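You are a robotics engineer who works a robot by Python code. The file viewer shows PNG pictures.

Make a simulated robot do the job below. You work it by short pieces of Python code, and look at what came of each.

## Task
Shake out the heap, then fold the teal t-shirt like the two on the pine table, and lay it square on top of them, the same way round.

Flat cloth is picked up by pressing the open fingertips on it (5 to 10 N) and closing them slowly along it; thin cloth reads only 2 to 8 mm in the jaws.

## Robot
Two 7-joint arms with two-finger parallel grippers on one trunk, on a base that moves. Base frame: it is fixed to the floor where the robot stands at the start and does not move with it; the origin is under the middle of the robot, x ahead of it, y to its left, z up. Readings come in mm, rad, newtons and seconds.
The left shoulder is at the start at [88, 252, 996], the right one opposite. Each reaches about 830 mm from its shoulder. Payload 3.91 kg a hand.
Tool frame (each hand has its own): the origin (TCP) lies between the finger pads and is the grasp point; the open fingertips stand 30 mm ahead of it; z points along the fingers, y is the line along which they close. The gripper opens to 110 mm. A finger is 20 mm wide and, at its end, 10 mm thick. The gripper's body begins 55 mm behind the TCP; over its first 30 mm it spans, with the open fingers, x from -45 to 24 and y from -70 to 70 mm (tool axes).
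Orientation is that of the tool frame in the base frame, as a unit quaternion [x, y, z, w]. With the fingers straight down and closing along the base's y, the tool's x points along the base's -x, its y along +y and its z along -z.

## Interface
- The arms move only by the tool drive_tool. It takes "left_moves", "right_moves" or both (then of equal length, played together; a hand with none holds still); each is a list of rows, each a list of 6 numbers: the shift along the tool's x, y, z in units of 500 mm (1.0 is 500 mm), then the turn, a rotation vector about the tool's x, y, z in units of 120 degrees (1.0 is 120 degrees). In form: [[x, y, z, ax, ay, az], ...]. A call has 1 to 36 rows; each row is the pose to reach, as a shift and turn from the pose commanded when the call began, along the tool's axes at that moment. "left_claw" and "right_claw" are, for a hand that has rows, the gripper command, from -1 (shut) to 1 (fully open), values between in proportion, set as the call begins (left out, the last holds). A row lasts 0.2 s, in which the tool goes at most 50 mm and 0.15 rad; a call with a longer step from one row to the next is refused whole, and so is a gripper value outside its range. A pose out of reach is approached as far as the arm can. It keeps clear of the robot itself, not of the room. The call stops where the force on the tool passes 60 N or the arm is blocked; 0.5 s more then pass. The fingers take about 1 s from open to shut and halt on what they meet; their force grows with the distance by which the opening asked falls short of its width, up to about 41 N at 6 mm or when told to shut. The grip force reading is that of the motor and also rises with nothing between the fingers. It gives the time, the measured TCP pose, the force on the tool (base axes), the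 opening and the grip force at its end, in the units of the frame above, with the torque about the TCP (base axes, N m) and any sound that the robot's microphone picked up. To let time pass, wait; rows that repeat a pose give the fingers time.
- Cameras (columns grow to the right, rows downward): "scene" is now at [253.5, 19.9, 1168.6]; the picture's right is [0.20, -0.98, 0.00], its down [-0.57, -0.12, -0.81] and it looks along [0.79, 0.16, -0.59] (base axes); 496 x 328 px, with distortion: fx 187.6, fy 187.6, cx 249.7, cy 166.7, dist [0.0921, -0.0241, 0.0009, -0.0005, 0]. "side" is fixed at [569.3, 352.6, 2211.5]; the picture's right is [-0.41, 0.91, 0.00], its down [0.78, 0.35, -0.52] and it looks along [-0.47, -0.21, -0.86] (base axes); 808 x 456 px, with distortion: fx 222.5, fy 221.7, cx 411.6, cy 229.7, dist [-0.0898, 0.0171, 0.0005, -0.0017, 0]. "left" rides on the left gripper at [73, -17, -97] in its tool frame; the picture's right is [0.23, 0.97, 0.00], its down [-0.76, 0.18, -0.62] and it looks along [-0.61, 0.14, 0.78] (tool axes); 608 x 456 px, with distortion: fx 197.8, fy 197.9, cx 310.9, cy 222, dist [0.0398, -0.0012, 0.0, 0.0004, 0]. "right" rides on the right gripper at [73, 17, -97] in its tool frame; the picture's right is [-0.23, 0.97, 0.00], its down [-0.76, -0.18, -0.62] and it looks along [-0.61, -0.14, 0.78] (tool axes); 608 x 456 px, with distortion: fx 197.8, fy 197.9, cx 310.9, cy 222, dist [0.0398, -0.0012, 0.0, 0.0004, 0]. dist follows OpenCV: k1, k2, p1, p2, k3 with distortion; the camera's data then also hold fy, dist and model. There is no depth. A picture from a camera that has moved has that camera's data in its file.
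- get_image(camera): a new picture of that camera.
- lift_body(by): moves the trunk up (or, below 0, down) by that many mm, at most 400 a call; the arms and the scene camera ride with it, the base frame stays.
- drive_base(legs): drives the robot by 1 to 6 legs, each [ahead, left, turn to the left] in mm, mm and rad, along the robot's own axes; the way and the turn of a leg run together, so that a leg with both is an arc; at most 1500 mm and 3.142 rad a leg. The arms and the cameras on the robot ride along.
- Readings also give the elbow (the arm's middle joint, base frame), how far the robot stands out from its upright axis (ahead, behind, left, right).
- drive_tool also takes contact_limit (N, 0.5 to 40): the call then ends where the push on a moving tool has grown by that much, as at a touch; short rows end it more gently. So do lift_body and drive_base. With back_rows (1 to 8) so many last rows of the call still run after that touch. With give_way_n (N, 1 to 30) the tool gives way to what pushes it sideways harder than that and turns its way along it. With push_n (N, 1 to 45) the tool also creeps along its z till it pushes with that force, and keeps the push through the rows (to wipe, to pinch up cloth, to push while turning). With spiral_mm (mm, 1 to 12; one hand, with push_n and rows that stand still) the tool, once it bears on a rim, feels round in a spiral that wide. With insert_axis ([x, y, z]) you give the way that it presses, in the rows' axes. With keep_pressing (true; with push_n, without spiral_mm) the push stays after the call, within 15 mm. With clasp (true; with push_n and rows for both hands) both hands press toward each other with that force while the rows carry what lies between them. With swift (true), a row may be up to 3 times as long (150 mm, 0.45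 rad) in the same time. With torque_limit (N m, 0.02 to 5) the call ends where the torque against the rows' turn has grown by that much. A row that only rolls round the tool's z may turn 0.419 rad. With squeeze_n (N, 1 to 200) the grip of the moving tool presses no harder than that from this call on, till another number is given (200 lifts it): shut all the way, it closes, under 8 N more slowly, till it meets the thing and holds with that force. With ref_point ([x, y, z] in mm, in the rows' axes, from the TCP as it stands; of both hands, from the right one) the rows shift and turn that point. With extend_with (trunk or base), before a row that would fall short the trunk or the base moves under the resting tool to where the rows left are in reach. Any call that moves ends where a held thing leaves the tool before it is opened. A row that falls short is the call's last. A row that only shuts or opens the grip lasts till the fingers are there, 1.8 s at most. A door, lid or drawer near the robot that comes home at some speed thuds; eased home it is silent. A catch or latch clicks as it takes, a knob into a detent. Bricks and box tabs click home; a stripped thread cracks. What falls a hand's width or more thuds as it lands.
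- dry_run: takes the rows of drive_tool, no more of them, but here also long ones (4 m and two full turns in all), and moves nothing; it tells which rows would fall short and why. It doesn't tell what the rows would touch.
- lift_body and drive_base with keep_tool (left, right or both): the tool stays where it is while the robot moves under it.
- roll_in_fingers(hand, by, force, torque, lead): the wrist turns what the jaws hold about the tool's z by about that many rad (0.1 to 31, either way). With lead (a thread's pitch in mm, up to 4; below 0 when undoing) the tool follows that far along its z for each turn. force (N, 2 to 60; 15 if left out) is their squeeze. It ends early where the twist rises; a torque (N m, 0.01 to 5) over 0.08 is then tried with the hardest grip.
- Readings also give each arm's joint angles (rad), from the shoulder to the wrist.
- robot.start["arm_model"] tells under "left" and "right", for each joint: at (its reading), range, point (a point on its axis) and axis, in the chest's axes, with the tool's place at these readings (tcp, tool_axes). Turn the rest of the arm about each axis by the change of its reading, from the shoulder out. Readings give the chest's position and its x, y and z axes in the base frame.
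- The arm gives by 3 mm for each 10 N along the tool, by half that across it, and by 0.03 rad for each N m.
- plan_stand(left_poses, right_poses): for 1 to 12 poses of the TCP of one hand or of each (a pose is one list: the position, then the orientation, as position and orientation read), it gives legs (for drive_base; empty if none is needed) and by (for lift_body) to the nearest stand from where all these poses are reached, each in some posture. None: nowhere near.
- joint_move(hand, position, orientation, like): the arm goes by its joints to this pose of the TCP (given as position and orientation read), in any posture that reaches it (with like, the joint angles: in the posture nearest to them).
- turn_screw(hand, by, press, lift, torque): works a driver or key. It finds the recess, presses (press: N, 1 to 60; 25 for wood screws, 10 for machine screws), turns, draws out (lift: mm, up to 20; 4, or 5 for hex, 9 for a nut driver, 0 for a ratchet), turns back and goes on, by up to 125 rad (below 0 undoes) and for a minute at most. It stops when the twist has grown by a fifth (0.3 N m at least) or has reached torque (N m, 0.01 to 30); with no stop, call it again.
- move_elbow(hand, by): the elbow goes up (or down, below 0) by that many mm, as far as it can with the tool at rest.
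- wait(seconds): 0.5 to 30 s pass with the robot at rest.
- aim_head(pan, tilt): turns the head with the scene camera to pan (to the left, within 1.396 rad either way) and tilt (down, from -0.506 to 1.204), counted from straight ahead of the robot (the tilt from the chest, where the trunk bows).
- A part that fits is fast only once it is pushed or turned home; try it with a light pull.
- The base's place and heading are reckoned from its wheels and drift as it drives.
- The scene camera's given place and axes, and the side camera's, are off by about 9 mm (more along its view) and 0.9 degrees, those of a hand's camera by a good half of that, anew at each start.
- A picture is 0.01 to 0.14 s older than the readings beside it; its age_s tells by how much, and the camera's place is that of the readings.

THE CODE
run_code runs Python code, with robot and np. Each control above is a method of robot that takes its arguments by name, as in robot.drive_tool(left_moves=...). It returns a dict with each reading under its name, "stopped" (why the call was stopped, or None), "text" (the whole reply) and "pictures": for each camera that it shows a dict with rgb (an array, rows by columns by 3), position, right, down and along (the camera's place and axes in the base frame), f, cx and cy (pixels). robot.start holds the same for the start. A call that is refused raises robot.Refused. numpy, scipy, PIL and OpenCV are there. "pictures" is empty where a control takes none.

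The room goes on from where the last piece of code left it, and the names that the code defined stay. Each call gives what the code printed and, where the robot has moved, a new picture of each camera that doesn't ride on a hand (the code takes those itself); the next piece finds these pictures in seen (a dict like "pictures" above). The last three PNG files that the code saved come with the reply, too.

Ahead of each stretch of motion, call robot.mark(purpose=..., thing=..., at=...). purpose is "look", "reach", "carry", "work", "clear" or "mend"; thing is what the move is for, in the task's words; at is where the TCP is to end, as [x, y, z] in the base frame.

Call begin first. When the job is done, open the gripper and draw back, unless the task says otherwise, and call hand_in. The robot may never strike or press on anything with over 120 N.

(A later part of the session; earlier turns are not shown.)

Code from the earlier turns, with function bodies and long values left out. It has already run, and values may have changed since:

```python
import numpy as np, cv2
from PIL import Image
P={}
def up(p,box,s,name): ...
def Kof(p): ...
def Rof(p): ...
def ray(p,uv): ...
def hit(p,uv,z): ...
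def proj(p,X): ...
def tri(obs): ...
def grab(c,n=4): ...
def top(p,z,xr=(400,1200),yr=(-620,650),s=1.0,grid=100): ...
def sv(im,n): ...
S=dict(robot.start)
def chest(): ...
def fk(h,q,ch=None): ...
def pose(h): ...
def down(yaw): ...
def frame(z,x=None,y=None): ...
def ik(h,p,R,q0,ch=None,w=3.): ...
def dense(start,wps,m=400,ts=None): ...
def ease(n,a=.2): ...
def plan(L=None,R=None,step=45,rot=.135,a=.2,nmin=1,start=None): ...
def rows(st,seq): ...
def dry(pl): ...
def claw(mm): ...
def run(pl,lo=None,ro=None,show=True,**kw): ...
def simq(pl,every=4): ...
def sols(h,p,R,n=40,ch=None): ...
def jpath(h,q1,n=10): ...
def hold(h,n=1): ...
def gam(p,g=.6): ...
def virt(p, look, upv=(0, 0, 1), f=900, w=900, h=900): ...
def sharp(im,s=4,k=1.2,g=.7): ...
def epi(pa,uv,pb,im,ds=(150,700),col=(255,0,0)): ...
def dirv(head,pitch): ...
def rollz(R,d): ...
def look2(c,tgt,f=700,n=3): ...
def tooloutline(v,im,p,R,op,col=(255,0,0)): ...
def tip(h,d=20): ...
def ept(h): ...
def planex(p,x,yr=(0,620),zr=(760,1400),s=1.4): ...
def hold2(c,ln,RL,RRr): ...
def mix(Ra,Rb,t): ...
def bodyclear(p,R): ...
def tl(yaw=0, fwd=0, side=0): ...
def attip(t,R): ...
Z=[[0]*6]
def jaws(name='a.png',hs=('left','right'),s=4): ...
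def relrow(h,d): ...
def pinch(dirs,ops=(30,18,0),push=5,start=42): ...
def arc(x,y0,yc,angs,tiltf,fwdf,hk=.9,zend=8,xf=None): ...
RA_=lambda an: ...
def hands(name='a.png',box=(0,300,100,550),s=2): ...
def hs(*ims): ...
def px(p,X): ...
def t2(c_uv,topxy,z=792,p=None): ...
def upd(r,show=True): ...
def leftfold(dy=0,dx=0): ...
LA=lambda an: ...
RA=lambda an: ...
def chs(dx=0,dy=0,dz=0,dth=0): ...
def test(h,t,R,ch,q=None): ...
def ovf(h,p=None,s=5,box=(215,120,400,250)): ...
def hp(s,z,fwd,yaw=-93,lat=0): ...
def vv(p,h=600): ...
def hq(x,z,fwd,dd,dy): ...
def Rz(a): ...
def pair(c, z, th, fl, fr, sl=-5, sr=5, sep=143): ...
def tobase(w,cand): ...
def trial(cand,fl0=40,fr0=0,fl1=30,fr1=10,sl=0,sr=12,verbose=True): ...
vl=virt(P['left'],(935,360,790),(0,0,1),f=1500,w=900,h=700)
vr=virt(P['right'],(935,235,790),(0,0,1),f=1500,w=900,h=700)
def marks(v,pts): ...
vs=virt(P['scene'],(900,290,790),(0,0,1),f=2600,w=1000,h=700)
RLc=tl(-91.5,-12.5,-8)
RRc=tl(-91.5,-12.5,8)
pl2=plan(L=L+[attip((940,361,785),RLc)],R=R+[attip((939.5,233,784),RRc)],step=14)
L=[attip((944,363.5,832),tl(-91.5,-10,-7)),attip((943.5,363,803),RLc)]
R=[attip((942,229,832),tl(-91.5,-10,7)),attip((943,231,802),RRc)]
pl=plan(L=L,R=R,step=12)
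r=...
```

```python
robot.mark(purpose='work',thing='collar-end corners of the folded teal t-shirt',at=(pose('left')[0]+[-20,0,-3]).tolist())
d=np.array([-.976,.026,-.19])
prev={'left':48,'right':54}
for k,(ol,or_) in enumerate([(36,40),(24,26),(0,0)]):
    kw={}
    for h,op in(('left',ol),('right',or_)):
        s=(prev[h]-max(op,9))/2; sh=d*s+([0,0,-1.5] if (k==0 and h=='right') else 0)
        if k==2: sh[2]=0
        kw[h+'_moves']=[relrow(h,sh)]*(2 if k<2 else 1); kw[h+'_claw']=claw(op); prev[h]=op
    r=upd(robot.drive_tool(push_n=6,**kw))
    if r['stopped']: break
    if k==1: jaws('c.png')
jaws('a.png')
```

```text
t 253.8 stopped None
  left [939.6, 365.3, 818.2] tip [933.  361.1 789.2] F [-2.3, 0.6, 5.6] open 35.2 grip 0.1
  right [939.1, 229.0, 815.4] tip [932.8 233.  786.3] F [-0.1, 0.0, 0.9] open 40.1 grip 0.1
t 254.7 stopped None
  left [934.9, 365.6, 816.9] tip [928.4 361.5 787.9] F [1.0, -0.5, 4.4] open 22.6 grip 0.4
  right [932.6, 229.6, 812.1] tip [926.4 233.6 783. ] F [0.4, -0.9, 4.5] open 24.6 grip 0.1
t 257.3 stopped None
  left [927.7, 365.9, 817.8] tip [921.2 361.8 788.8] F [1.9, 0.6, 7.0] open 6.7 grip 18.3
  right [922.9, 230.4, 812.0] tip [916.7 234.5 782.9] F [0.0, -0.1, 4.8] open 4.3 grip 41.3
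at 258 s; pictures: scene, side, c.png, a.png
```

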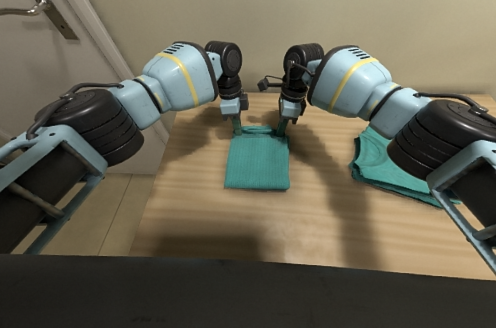

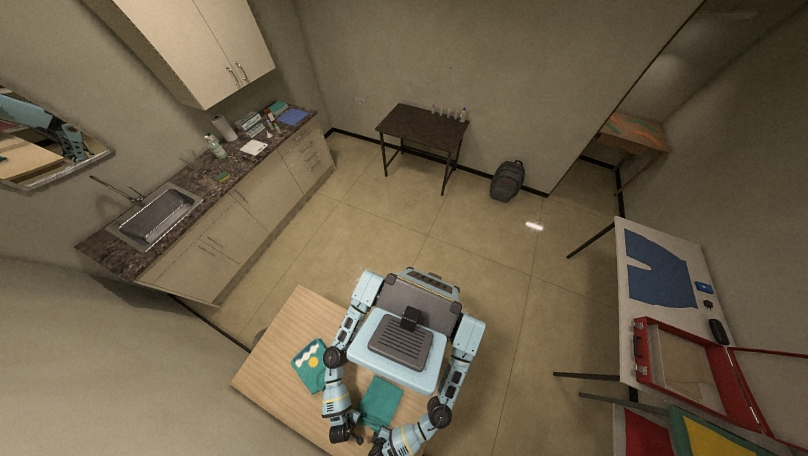

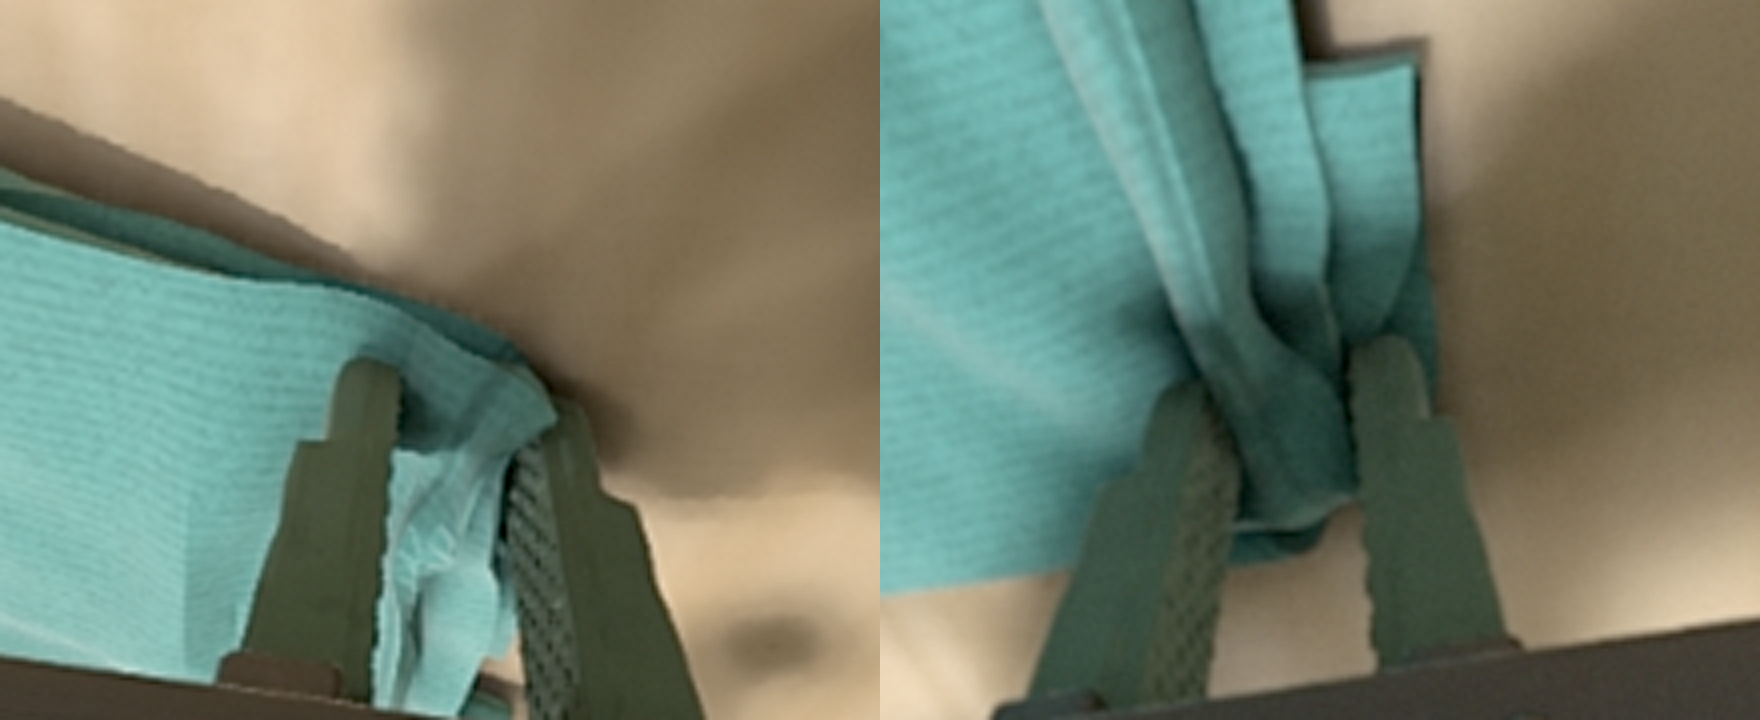

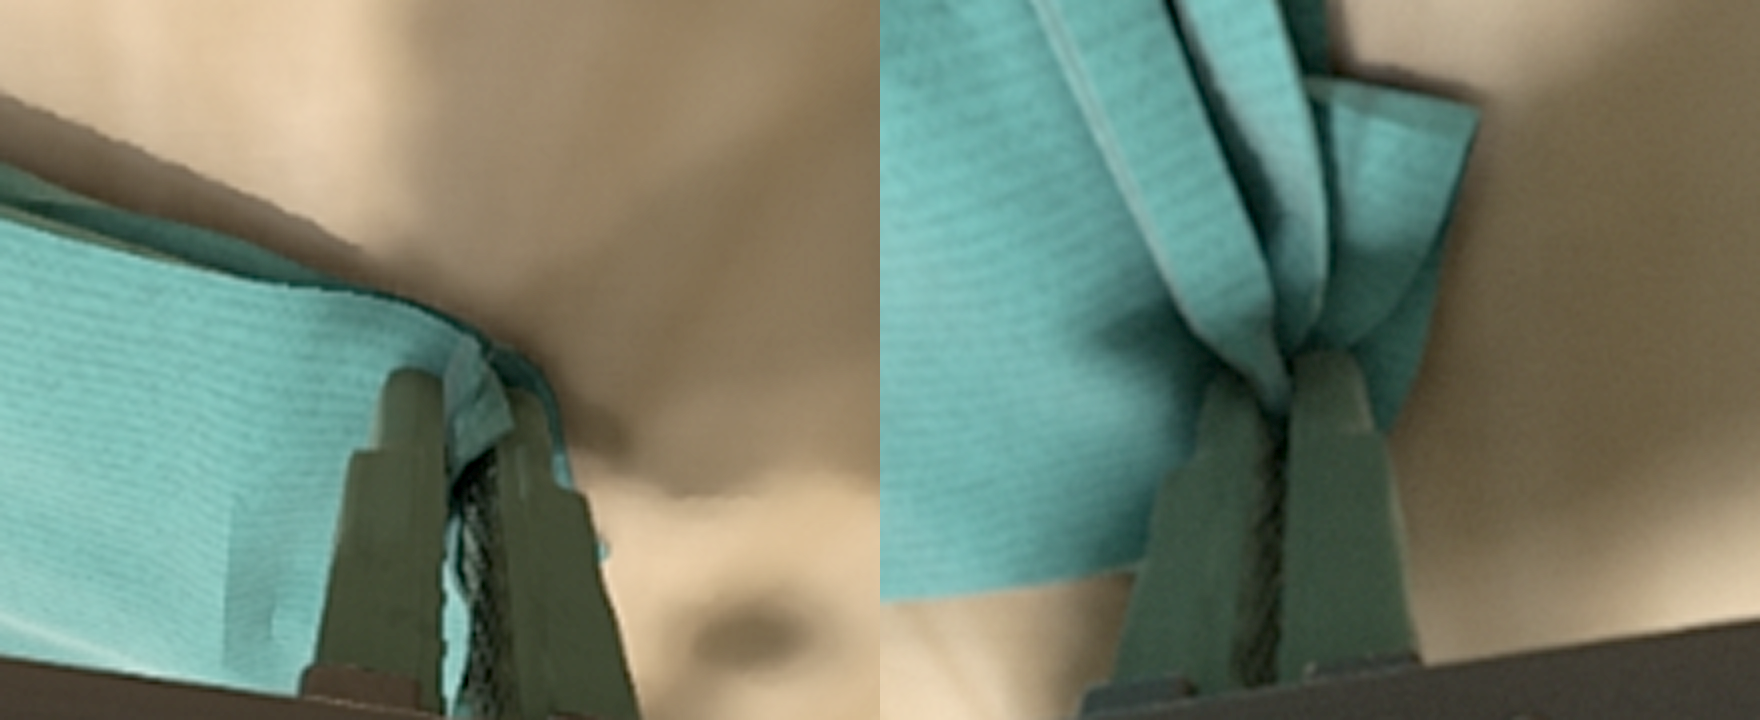

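```python
tL=tip('left',30); tR=tip('right',30)
L=[attip(tL+[-3,0,26],RLc)]; R=[attip(tR+[-3,0,30],RRc)]
pl=plan(L=L,R=R,step=10)
robot.mark(purpose='carry',thing='folded teal t-shirt',at=L[-1][0].tolist())
r=run(pl)
jaws('a.png')
sv(cv2.resize(np.hstack([gam(P[h],.7)['rgb'] for h in('left','right')]),None,fx=1.5,fy=1.5,interpolation=cv2.INTER_CUBIC),'b.png')
```

```text
t 258.8 stopped None
  left [924.8, 366.1, 841.3] tip [918.2 362.  812.3] F [-0.3, 0.0, -0.1] open 6.6 grip 17.8
  right [921.0, 229.6, 840.4] tip [914.5 233.9 811.4] F [-0.3, -0.1, 0.6] open 4.2 grip 41.1
at 260 s; pictures: scene, side, a.png, b.png
```

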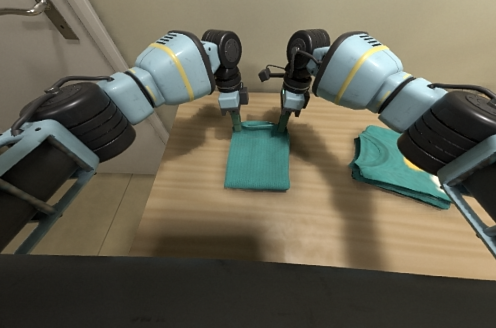

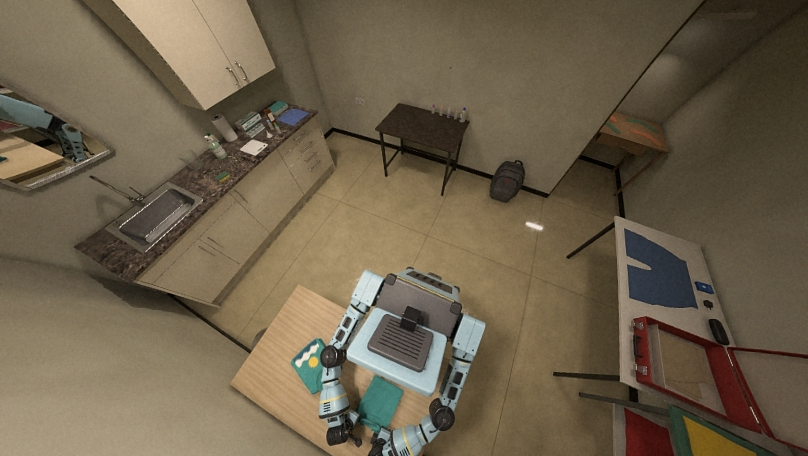

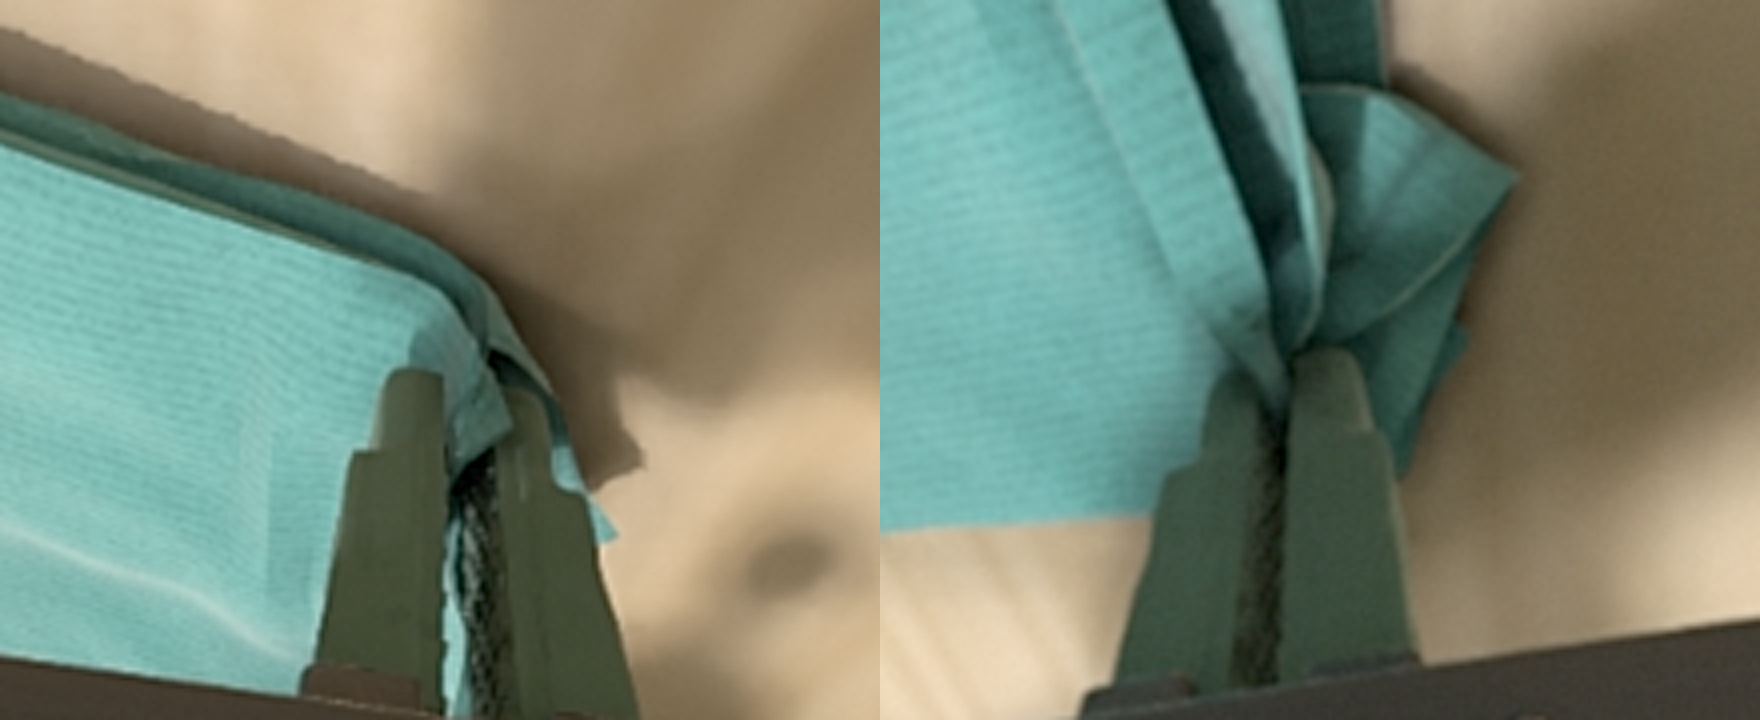

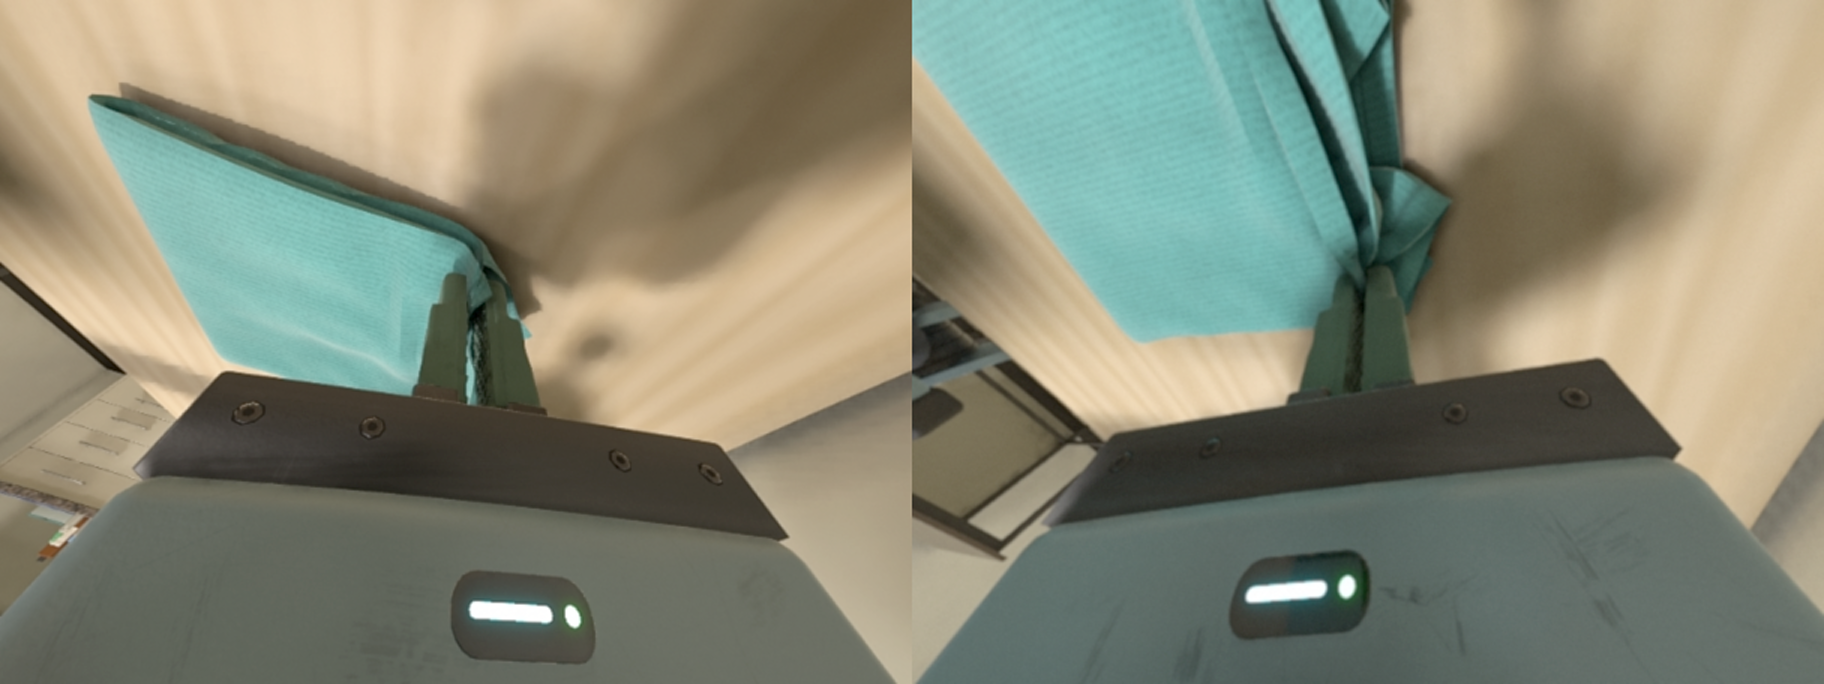

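```python
for c in ('scene','left','right','side'): P[c]=grab(c,6)
sv(hs(sharp(top(P['right'],784,(860,1000),(170,340),5,20),6,.6,.65),sharp(top(P['left'],784,(860,1000),(280,420),5,20),6,.6,.65)),'a.png')
vs=virt(P['scene'],(900,290,790),(0,0,1),f=2600,w=1000,h=700); sv(hs(sharp(vs['rgb'],8,.8,.65),sharp(top(P['side'],792,(690,1000),(160,420),2.3,50),6,.8,.7)),'b.png')
```

```text
at 261 s; pictures: a.png, b.png
```

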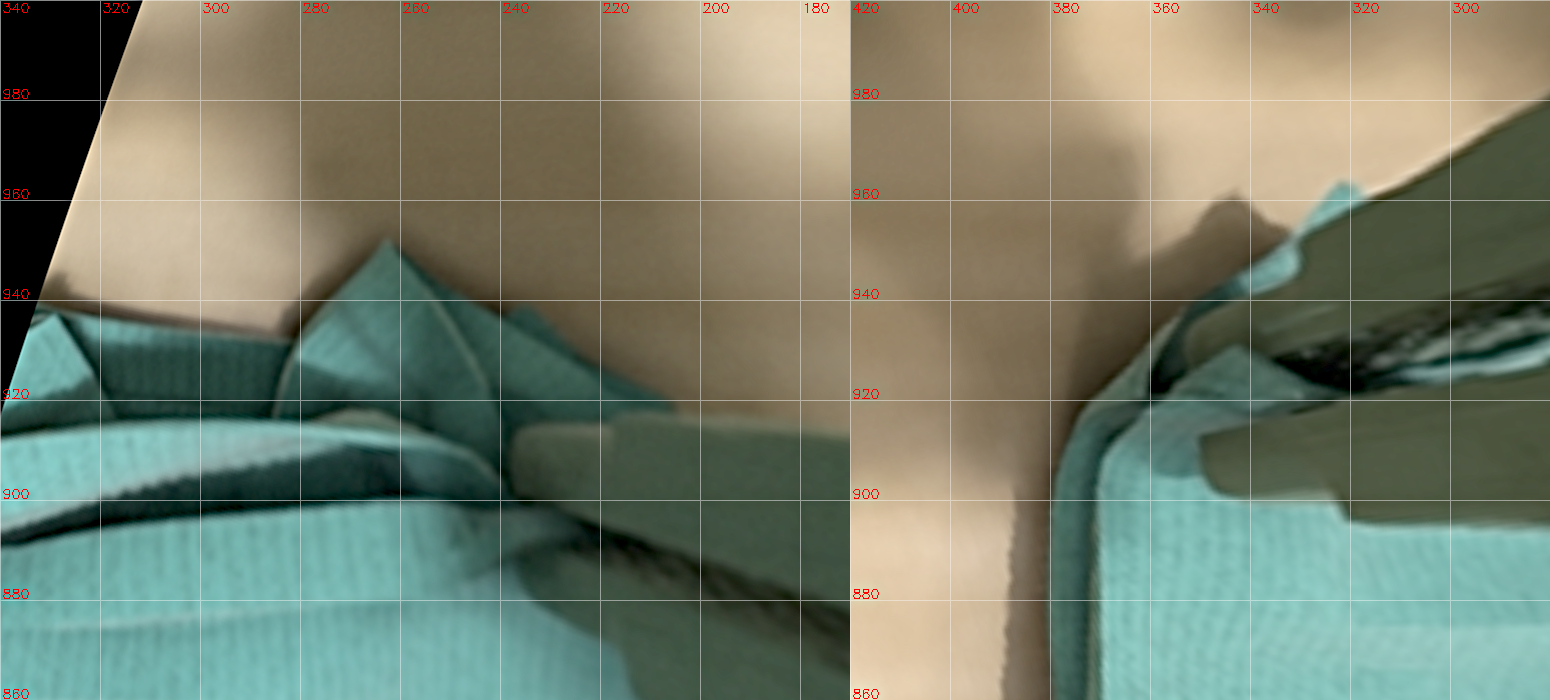

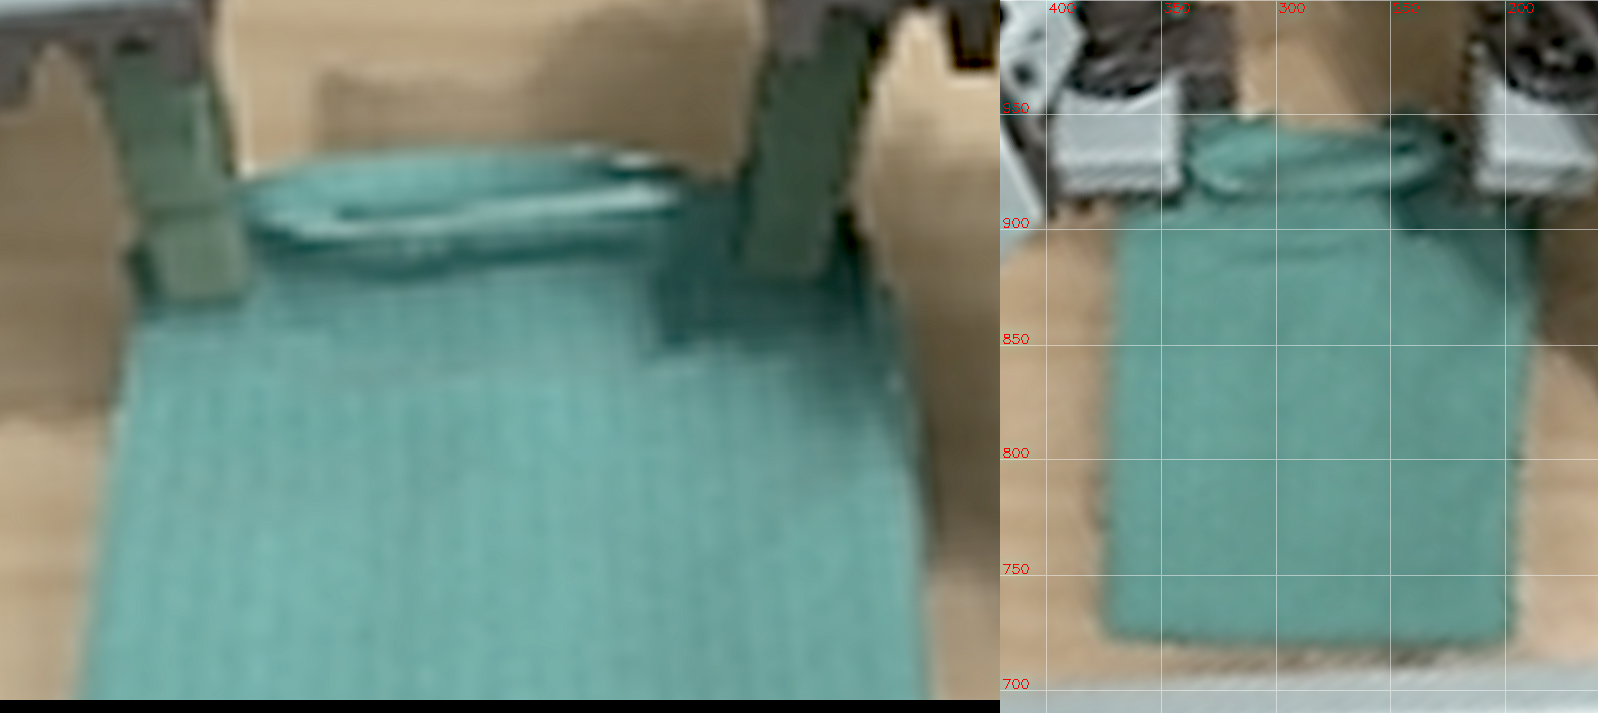

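```python
tL=tip('left',30); tR=tip('right',30)
robot.mark(purpose='mend',thing='right collar-end corner of the folded teal t-shirt',at=[945,222,850])
pl=plan(L=[attip(tL+[1,0,-14],RLc)],R=[attip((904,229,797),tl(-91.5,-14,7))],step=9)
r=run(pl,lo=0)
d=np.array([7.,0,1.])
r=upd(robot.drive_tool(right_moves=[relrow('right',d*.5),relrow('right',d)],right_claw=claw(20)))
R=[attip((926,229,801),tl(-91.5,-13,6)),attip((942,228,808),tl(-91.5,-12,5)),attip((943,225,828),tl(-91.5,-12,4))]
pl=plan(R=R,step=14); r=dry(pl)
if 'every row' in r['text']: run(pl)
jaws('a.png')
sv(hs(sharp(top(P['right'],786,(840,1000),(170,340),5,20),6,.6,.65),sharp(top(grab('scene',6),795,(690,1000),(160,420),2.5,50),6,.8,.7)),'b.png')
```

```text
t 261.9 stopped None
  left [925.5, 366.0, 826.9] tip [919.2 361.6 797.9] F [0.4, 0.0, 0.1] open 6.6 grip 17.1
  right [912.1, 225.3, 825.9] tip [904.8 228.9 797. ] F [0.2, 0.3, 0.8] open 4.2 grip 40.5
t 262.8 stopped None
  left [925.5, 366.2, 827.0] tip [919.2 361.8 798. ] F [0.2, 0.1, 0.1] open 6.6 grip 17.5
  right [918.4, 225.2, 827.0] tip [911.  228.8 798.1] F [0.0, -0.1, 0.8] open 20.2 grip 0.0
dry: 5 every row is in reach
t 264.4 stopped None
  left [925.4, 366.2, 827.0] tip [919.1 361.8 798. ] F [0.3, 0.1, 0.0] open 6.6 grip 17.2
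  right [948.8, 222.7, 857.2] tip [942.7 224.8 827.9] F [0.1, 0.0, 0.2] open 20.2 grip 0.1
at 264 s; pictures: scene, side, a.png, b.png
```

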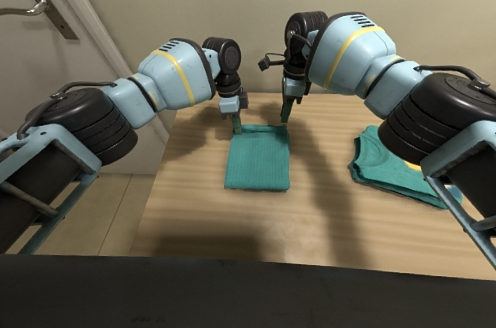

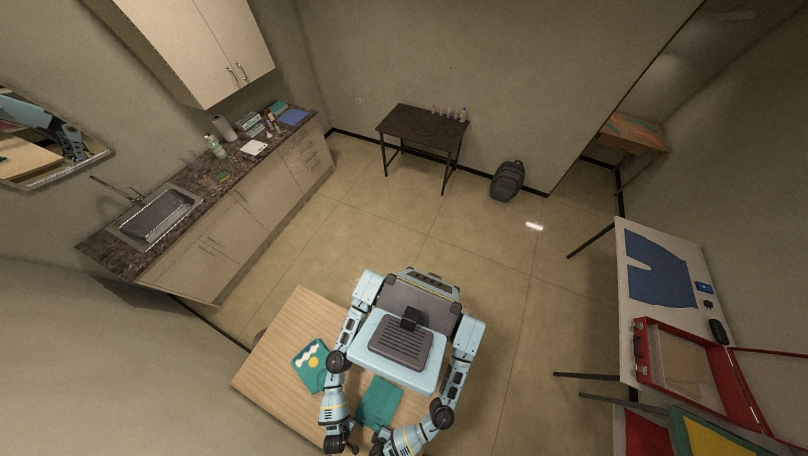

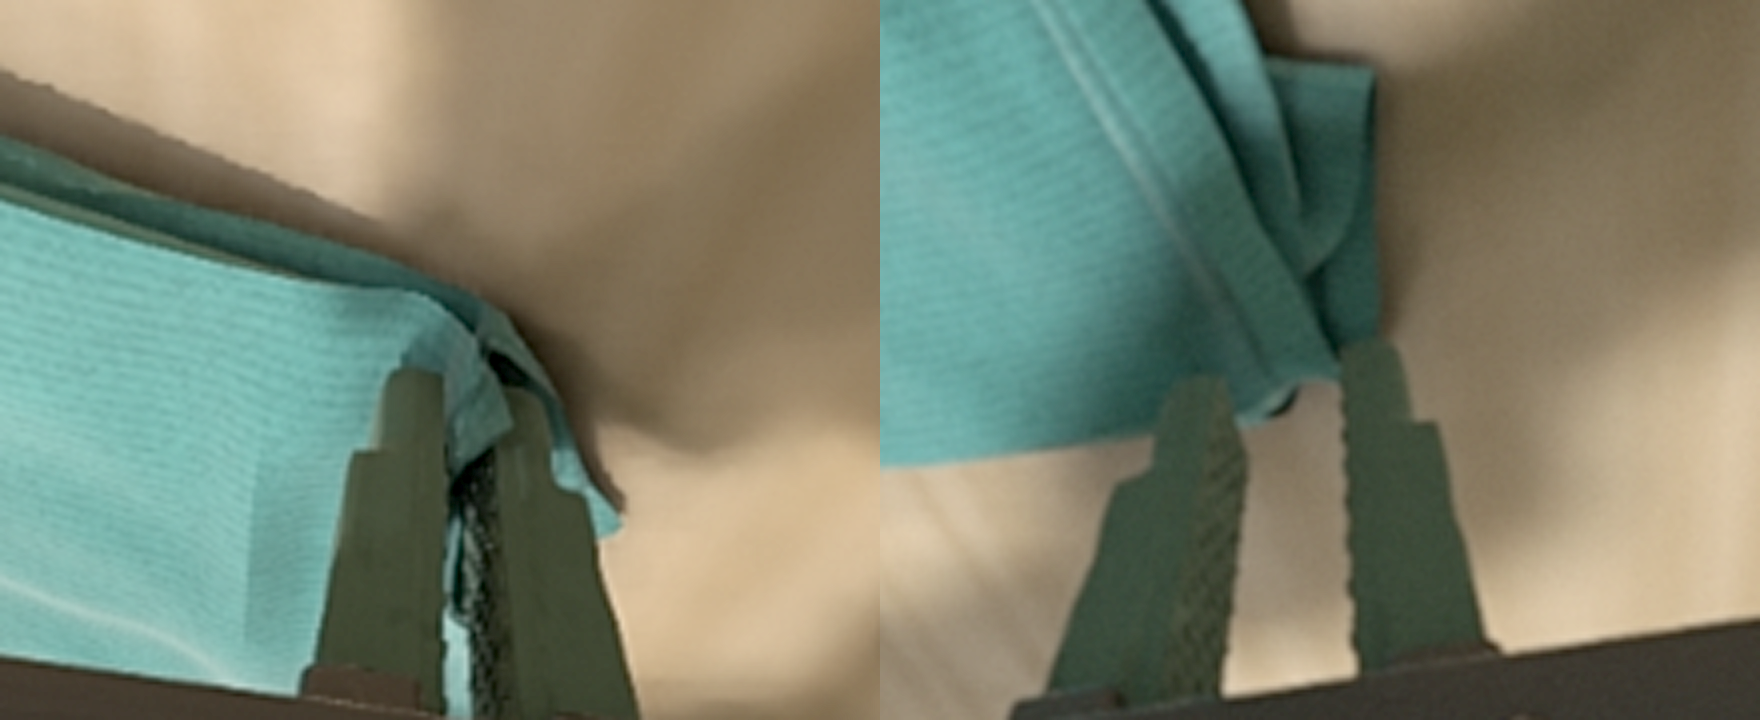

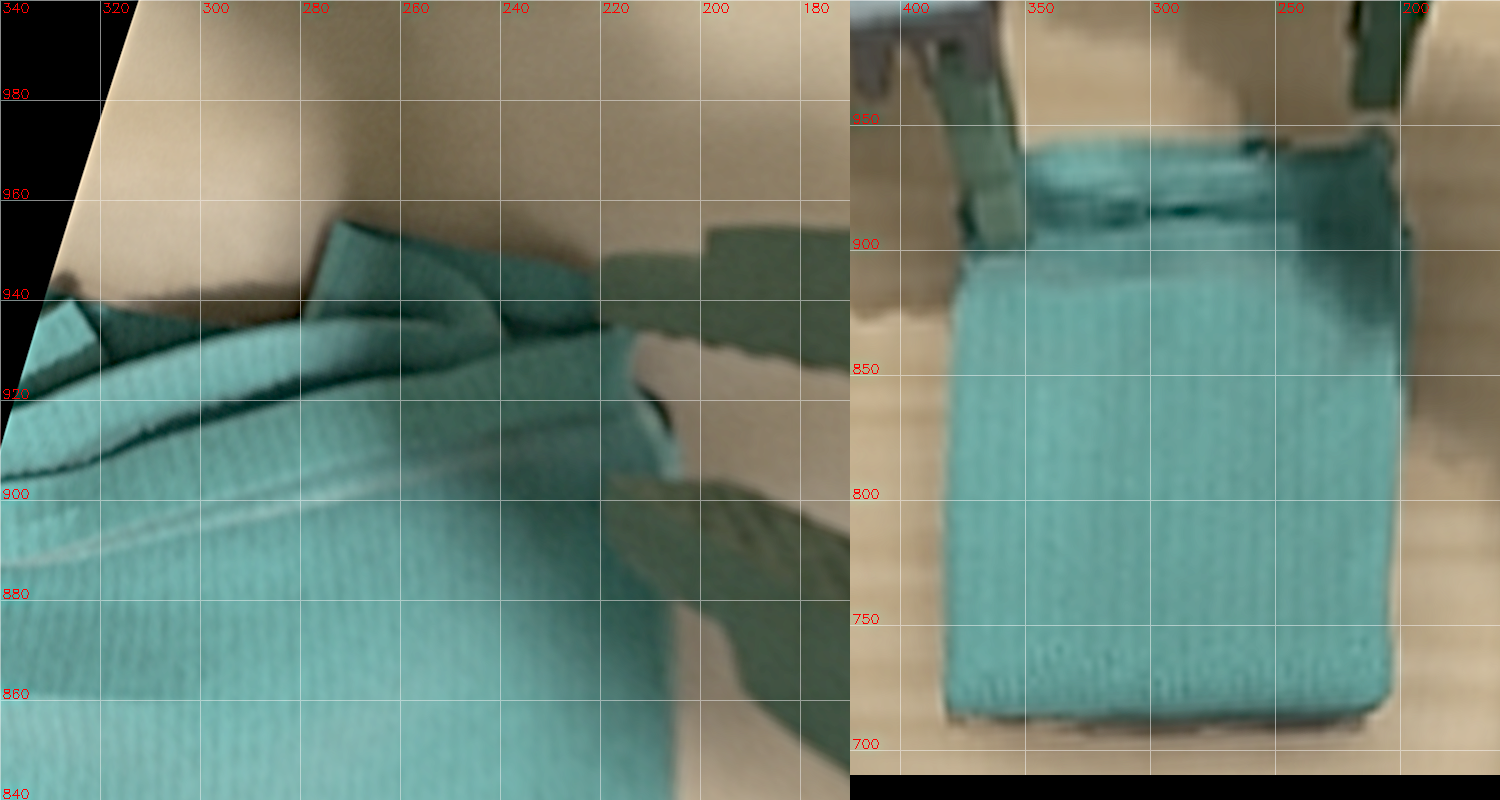

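```python
def pz(sp,a,xin=898.,zt=777.5,y=223.,side=3):
    A=np.radians(a); return np.array([xin+np.cos(A)*sp/2,y,zt+np.sin(A)*(sp/2+10)]),tl(-91.5,-a,side)
c,Rr=pz(60,14)
R=[attip(c+[4,0,30],tl(-91.5,-13,3.5)),attip(c+[1,0,5],Rr)]
pl=plan(R=R,step=10); r=dry(pl); r2=dry(plan(R=R+[attip(*pz(34,15)),attip(*pz(15,22))]))
if 'every row' in r['text'] and 'every row' in r2['text']:
    robot.mark(purpose='mend',thing='right collar-end corner of the folded teal t-shirt',at=attip(c,Rr)[0].tolist())
    r=run(pl,ro=60)
    if not r['stopped']: r=upd(robot.drive_tool(right_moves=Z*7,push_n=6))
jaws('a.png')
```

```text
dry: 6 every row is in reach
dry: 3 every row is in reach
t 265.9 stopped None
  left [925.5, 366.2, 827.0] tip [919.2 361.8 798. ] F [0.2, 0.1, -0.1] open 6.6 grip 17.7
  right [935.4, 222.0, 821.6] tip [928.2 223.5 792.5] F [-0.1, 0.3, 0.5] open 60.2 grip 0.0
t 267.6 stopped None
  left [925.1, 366.2, 827.1] tip [918.8 361.8 798.1] F [0.6, 0.0, 0.0] open 6.6 grip 17.9
  right [933.3, 222.5, 814.3] tip [926.4 223.9 785.1] F [0.3, -0.4, 6.8] open 60.1 grip 0.1
at 268 s; pictures: scene, side, a.png
```

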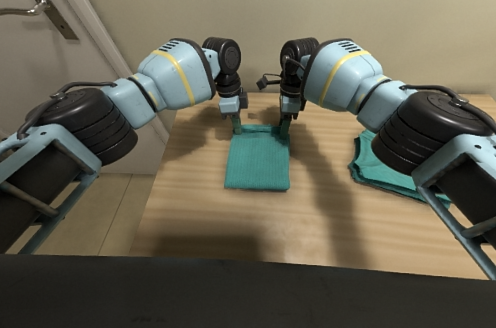

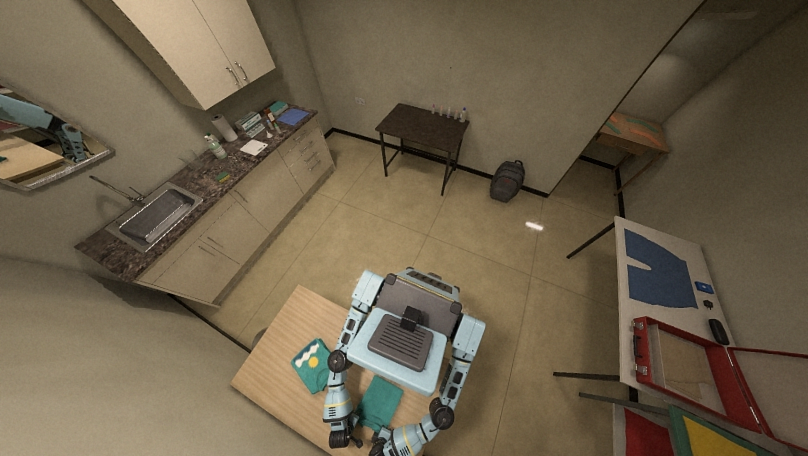

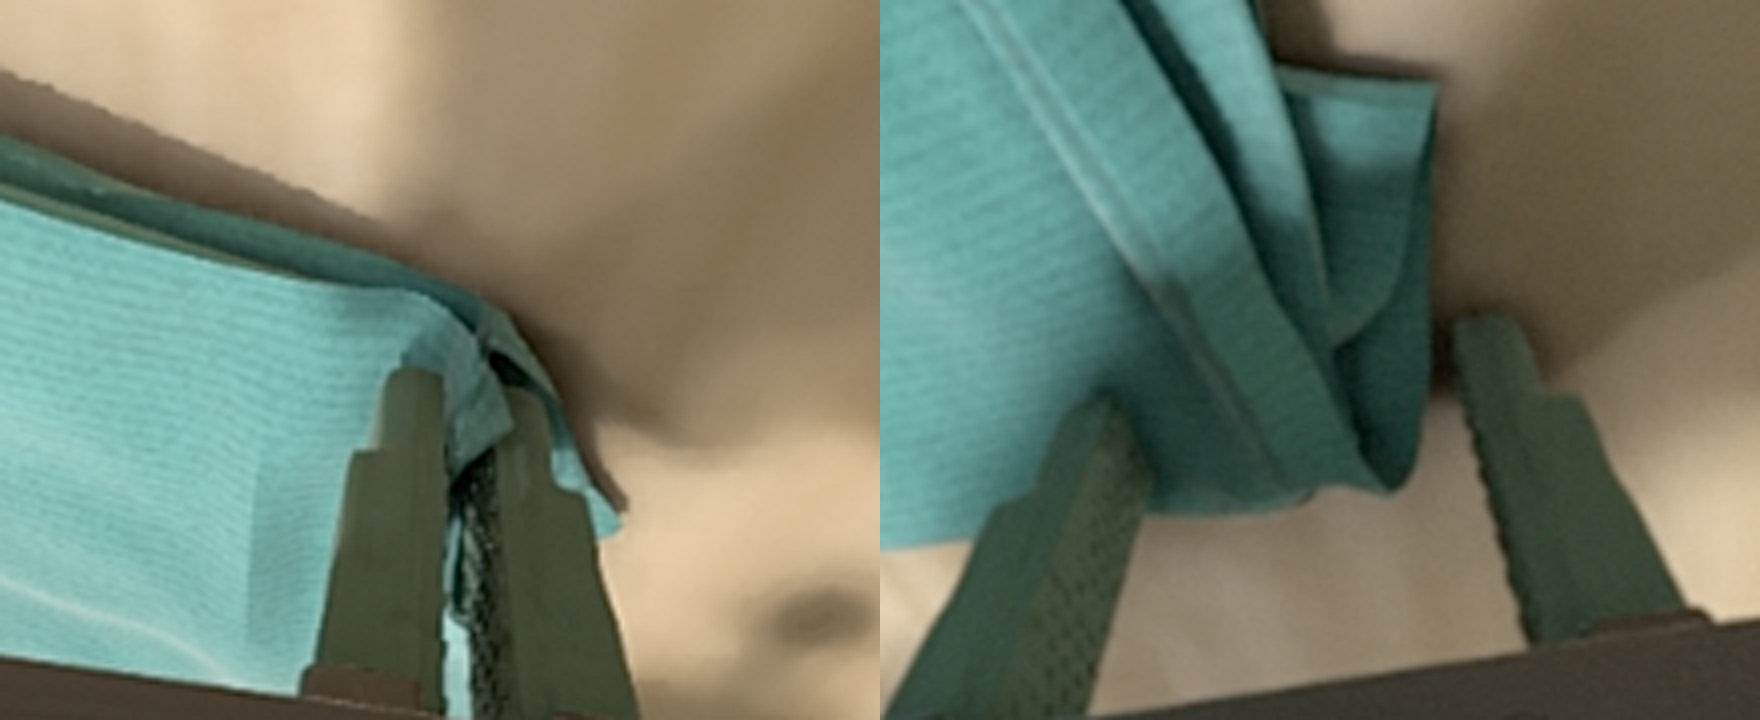

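```python
robot.mark(purpose='mend',thing='right collar-end corner of the folded teal t-shirt',at=attip(*pz(8,21,zt=776))[0].tolist())
steps=[(60,14),(46,14),(34,15),(24,17.5),(16,21)]
for k in range(1,len(steps)):
    a=attip(*pz(*steps[k-1])); b=attip(*pz(*steps[k]))
    row=rows(a,[b])[0]
    r=upd(robot.drive_tool(right_moves=[row]*2,right_claw=claw(steps[k][0]),push_n=6),False); print(steps[k],tip('right',30).round(1),S['right_wrist_force'],S['right_opening'],r['stopped'])
    if r['stopped']: break
    if k==2: jaws('c.png',('right',)); im1=np.array(Image.open('c.png'))
jaws('c.png',('right',)); im2=np.array(Image.open('c.png'))
if not r['stopped']:
    r=upd(robot.drive_tool(right_moves=[relrow('right',[-4,0,0])],right_claw=-1,push_n=6))
jaws('c.png',('right',)); im3=np.array(Image.open('c.png'))
sv(hs(im1[:,150:750],im2[:,150:750],im3[:,150:750]),'c.png')
```

```text
(46, 14) [921.1 223.1 783.7] [2.2, -0.7, 4.5] 46.3 None
(34, 15) [914.5 223.9 783. ] [1.8, 0.8, 4.1] 32.9 None
(24, 17.5) [908.9 223.5 782.6] [1.8, -0.1, 4.2] 23.2 None
(16, 21) [905.3 223.9 781.9] [2.4, 0.3, 4.6] 13.8 None
t 272.8 stopped None
  left [925.3, 366.1, 827.2] tip [919.  361.7 798.2] F [0.0, -0.3, 0.0] open 6.6 grip 17.0
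  right [911.5, 221.8, 810.0] tip [900.8 223.3 782. ] F [1.1, 0.2, 3.8] open 6.0 grip 29.4
at 273 s; pictures: scene, side, c.png
```

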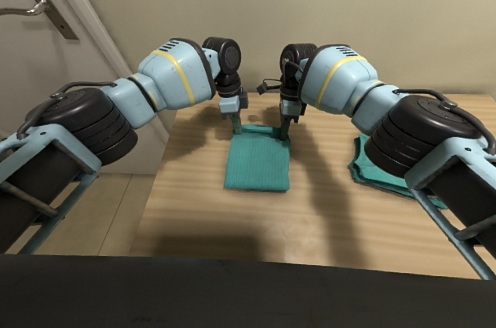

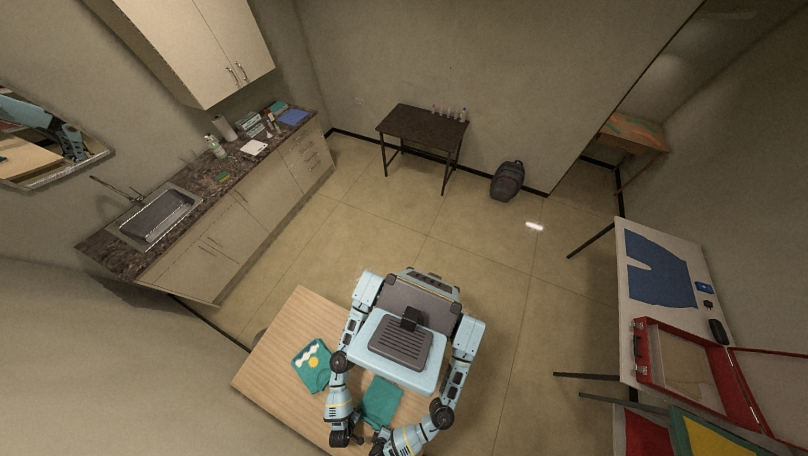

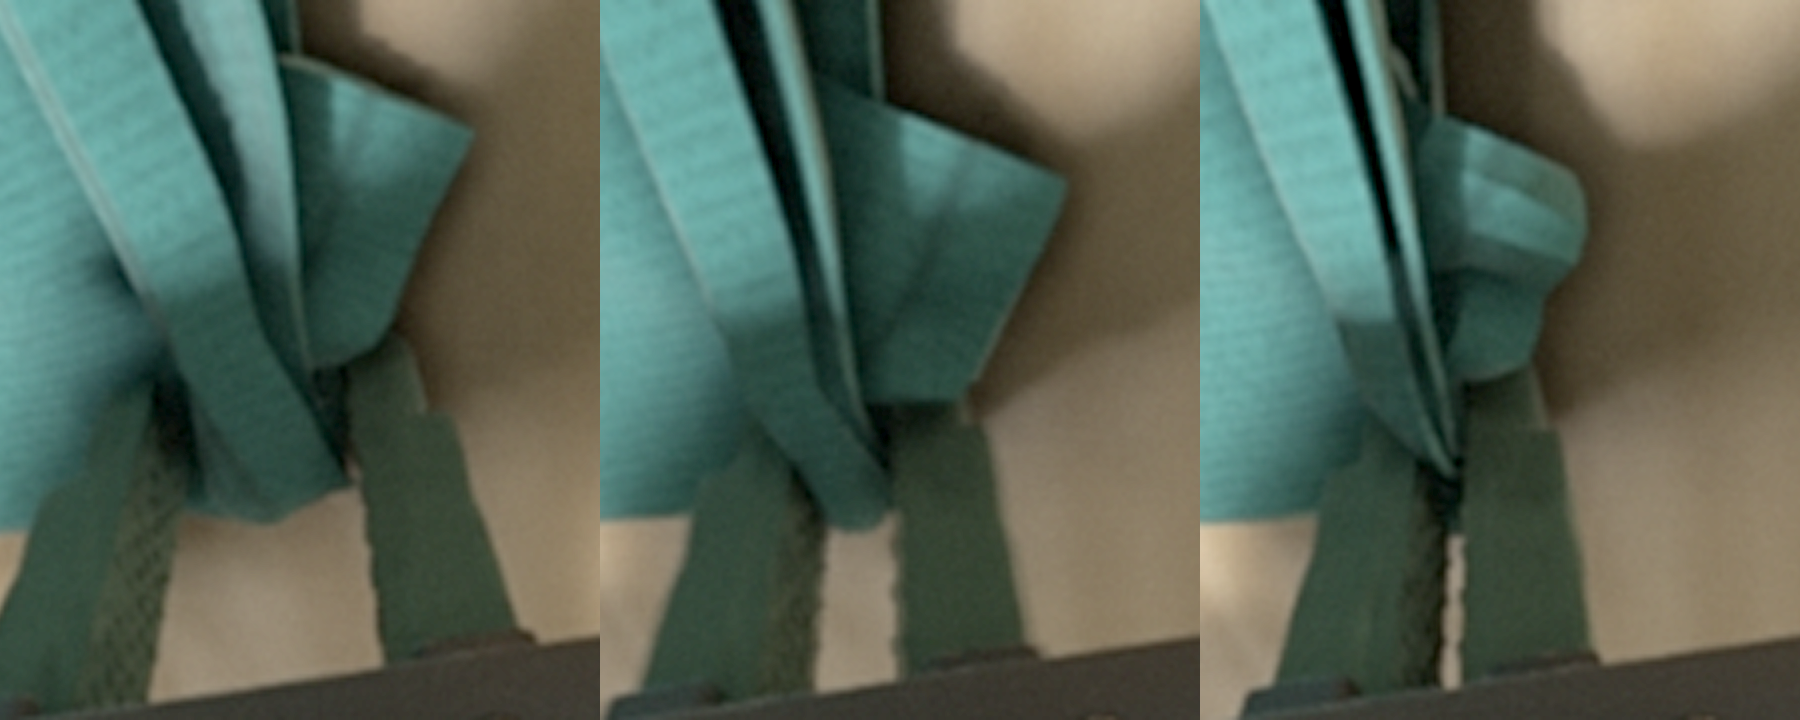

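```python
tL=tip('left',30); tR=tip('right',30)
L=[attip((914,361.8,830),tl(-91.5,-11,-7)),attip((904,362,865),tl(-91.5,-8,-6))]; R=[attip((898,223.5,822),tl(-91.5,-15,4)),attip((888,224,860),tl(-91.5,-9,5))]
pl=plan(L=L,R=R,step=16); r=dry(pl)
if 'every row' in r['text']:
    robot.mark(purpose='carry',thing='folded teal t-shirt',at=L[-1][0].tolist())
    r=run(pl)
jaws('a.png')
sv(cv2.resize(np.hstack([gam(P[h],.7)['rgb'] for h in('left','right')]),None,fx=1.5,fy=1.5,interpolation=cv2.INTER_CUBIC),'b.png')
P['scene']=grab('scene',6); P['side']=grab('side',6)
vs=virt(P['scene'],(860,290,820),(0,0,1),f=2200,w=1000,h=800); sv(hs(sharp(vs['rgb'],8,.8,.65),sharp(top(P['side'],830,(690,1000),(160,420),2.3,50),6,.8,.7)),'c.png')
```

```text
dry: 7 every row is in reach
t 274.9 stopped None
  left [908.0, 364.8, 894.4] tip [903.8 361.6 864.9] F [-0.2, -0.2, -0.4] open 6.5 grip 17.9
  right [891.7, 222.0, 888.5] tip [887.  224.5 859. ] F [0.0, 0.4, 0.0] open 5.9 grip 28.4
at 275 s; pictures: scene, side, a.png, b.png, c.png
```

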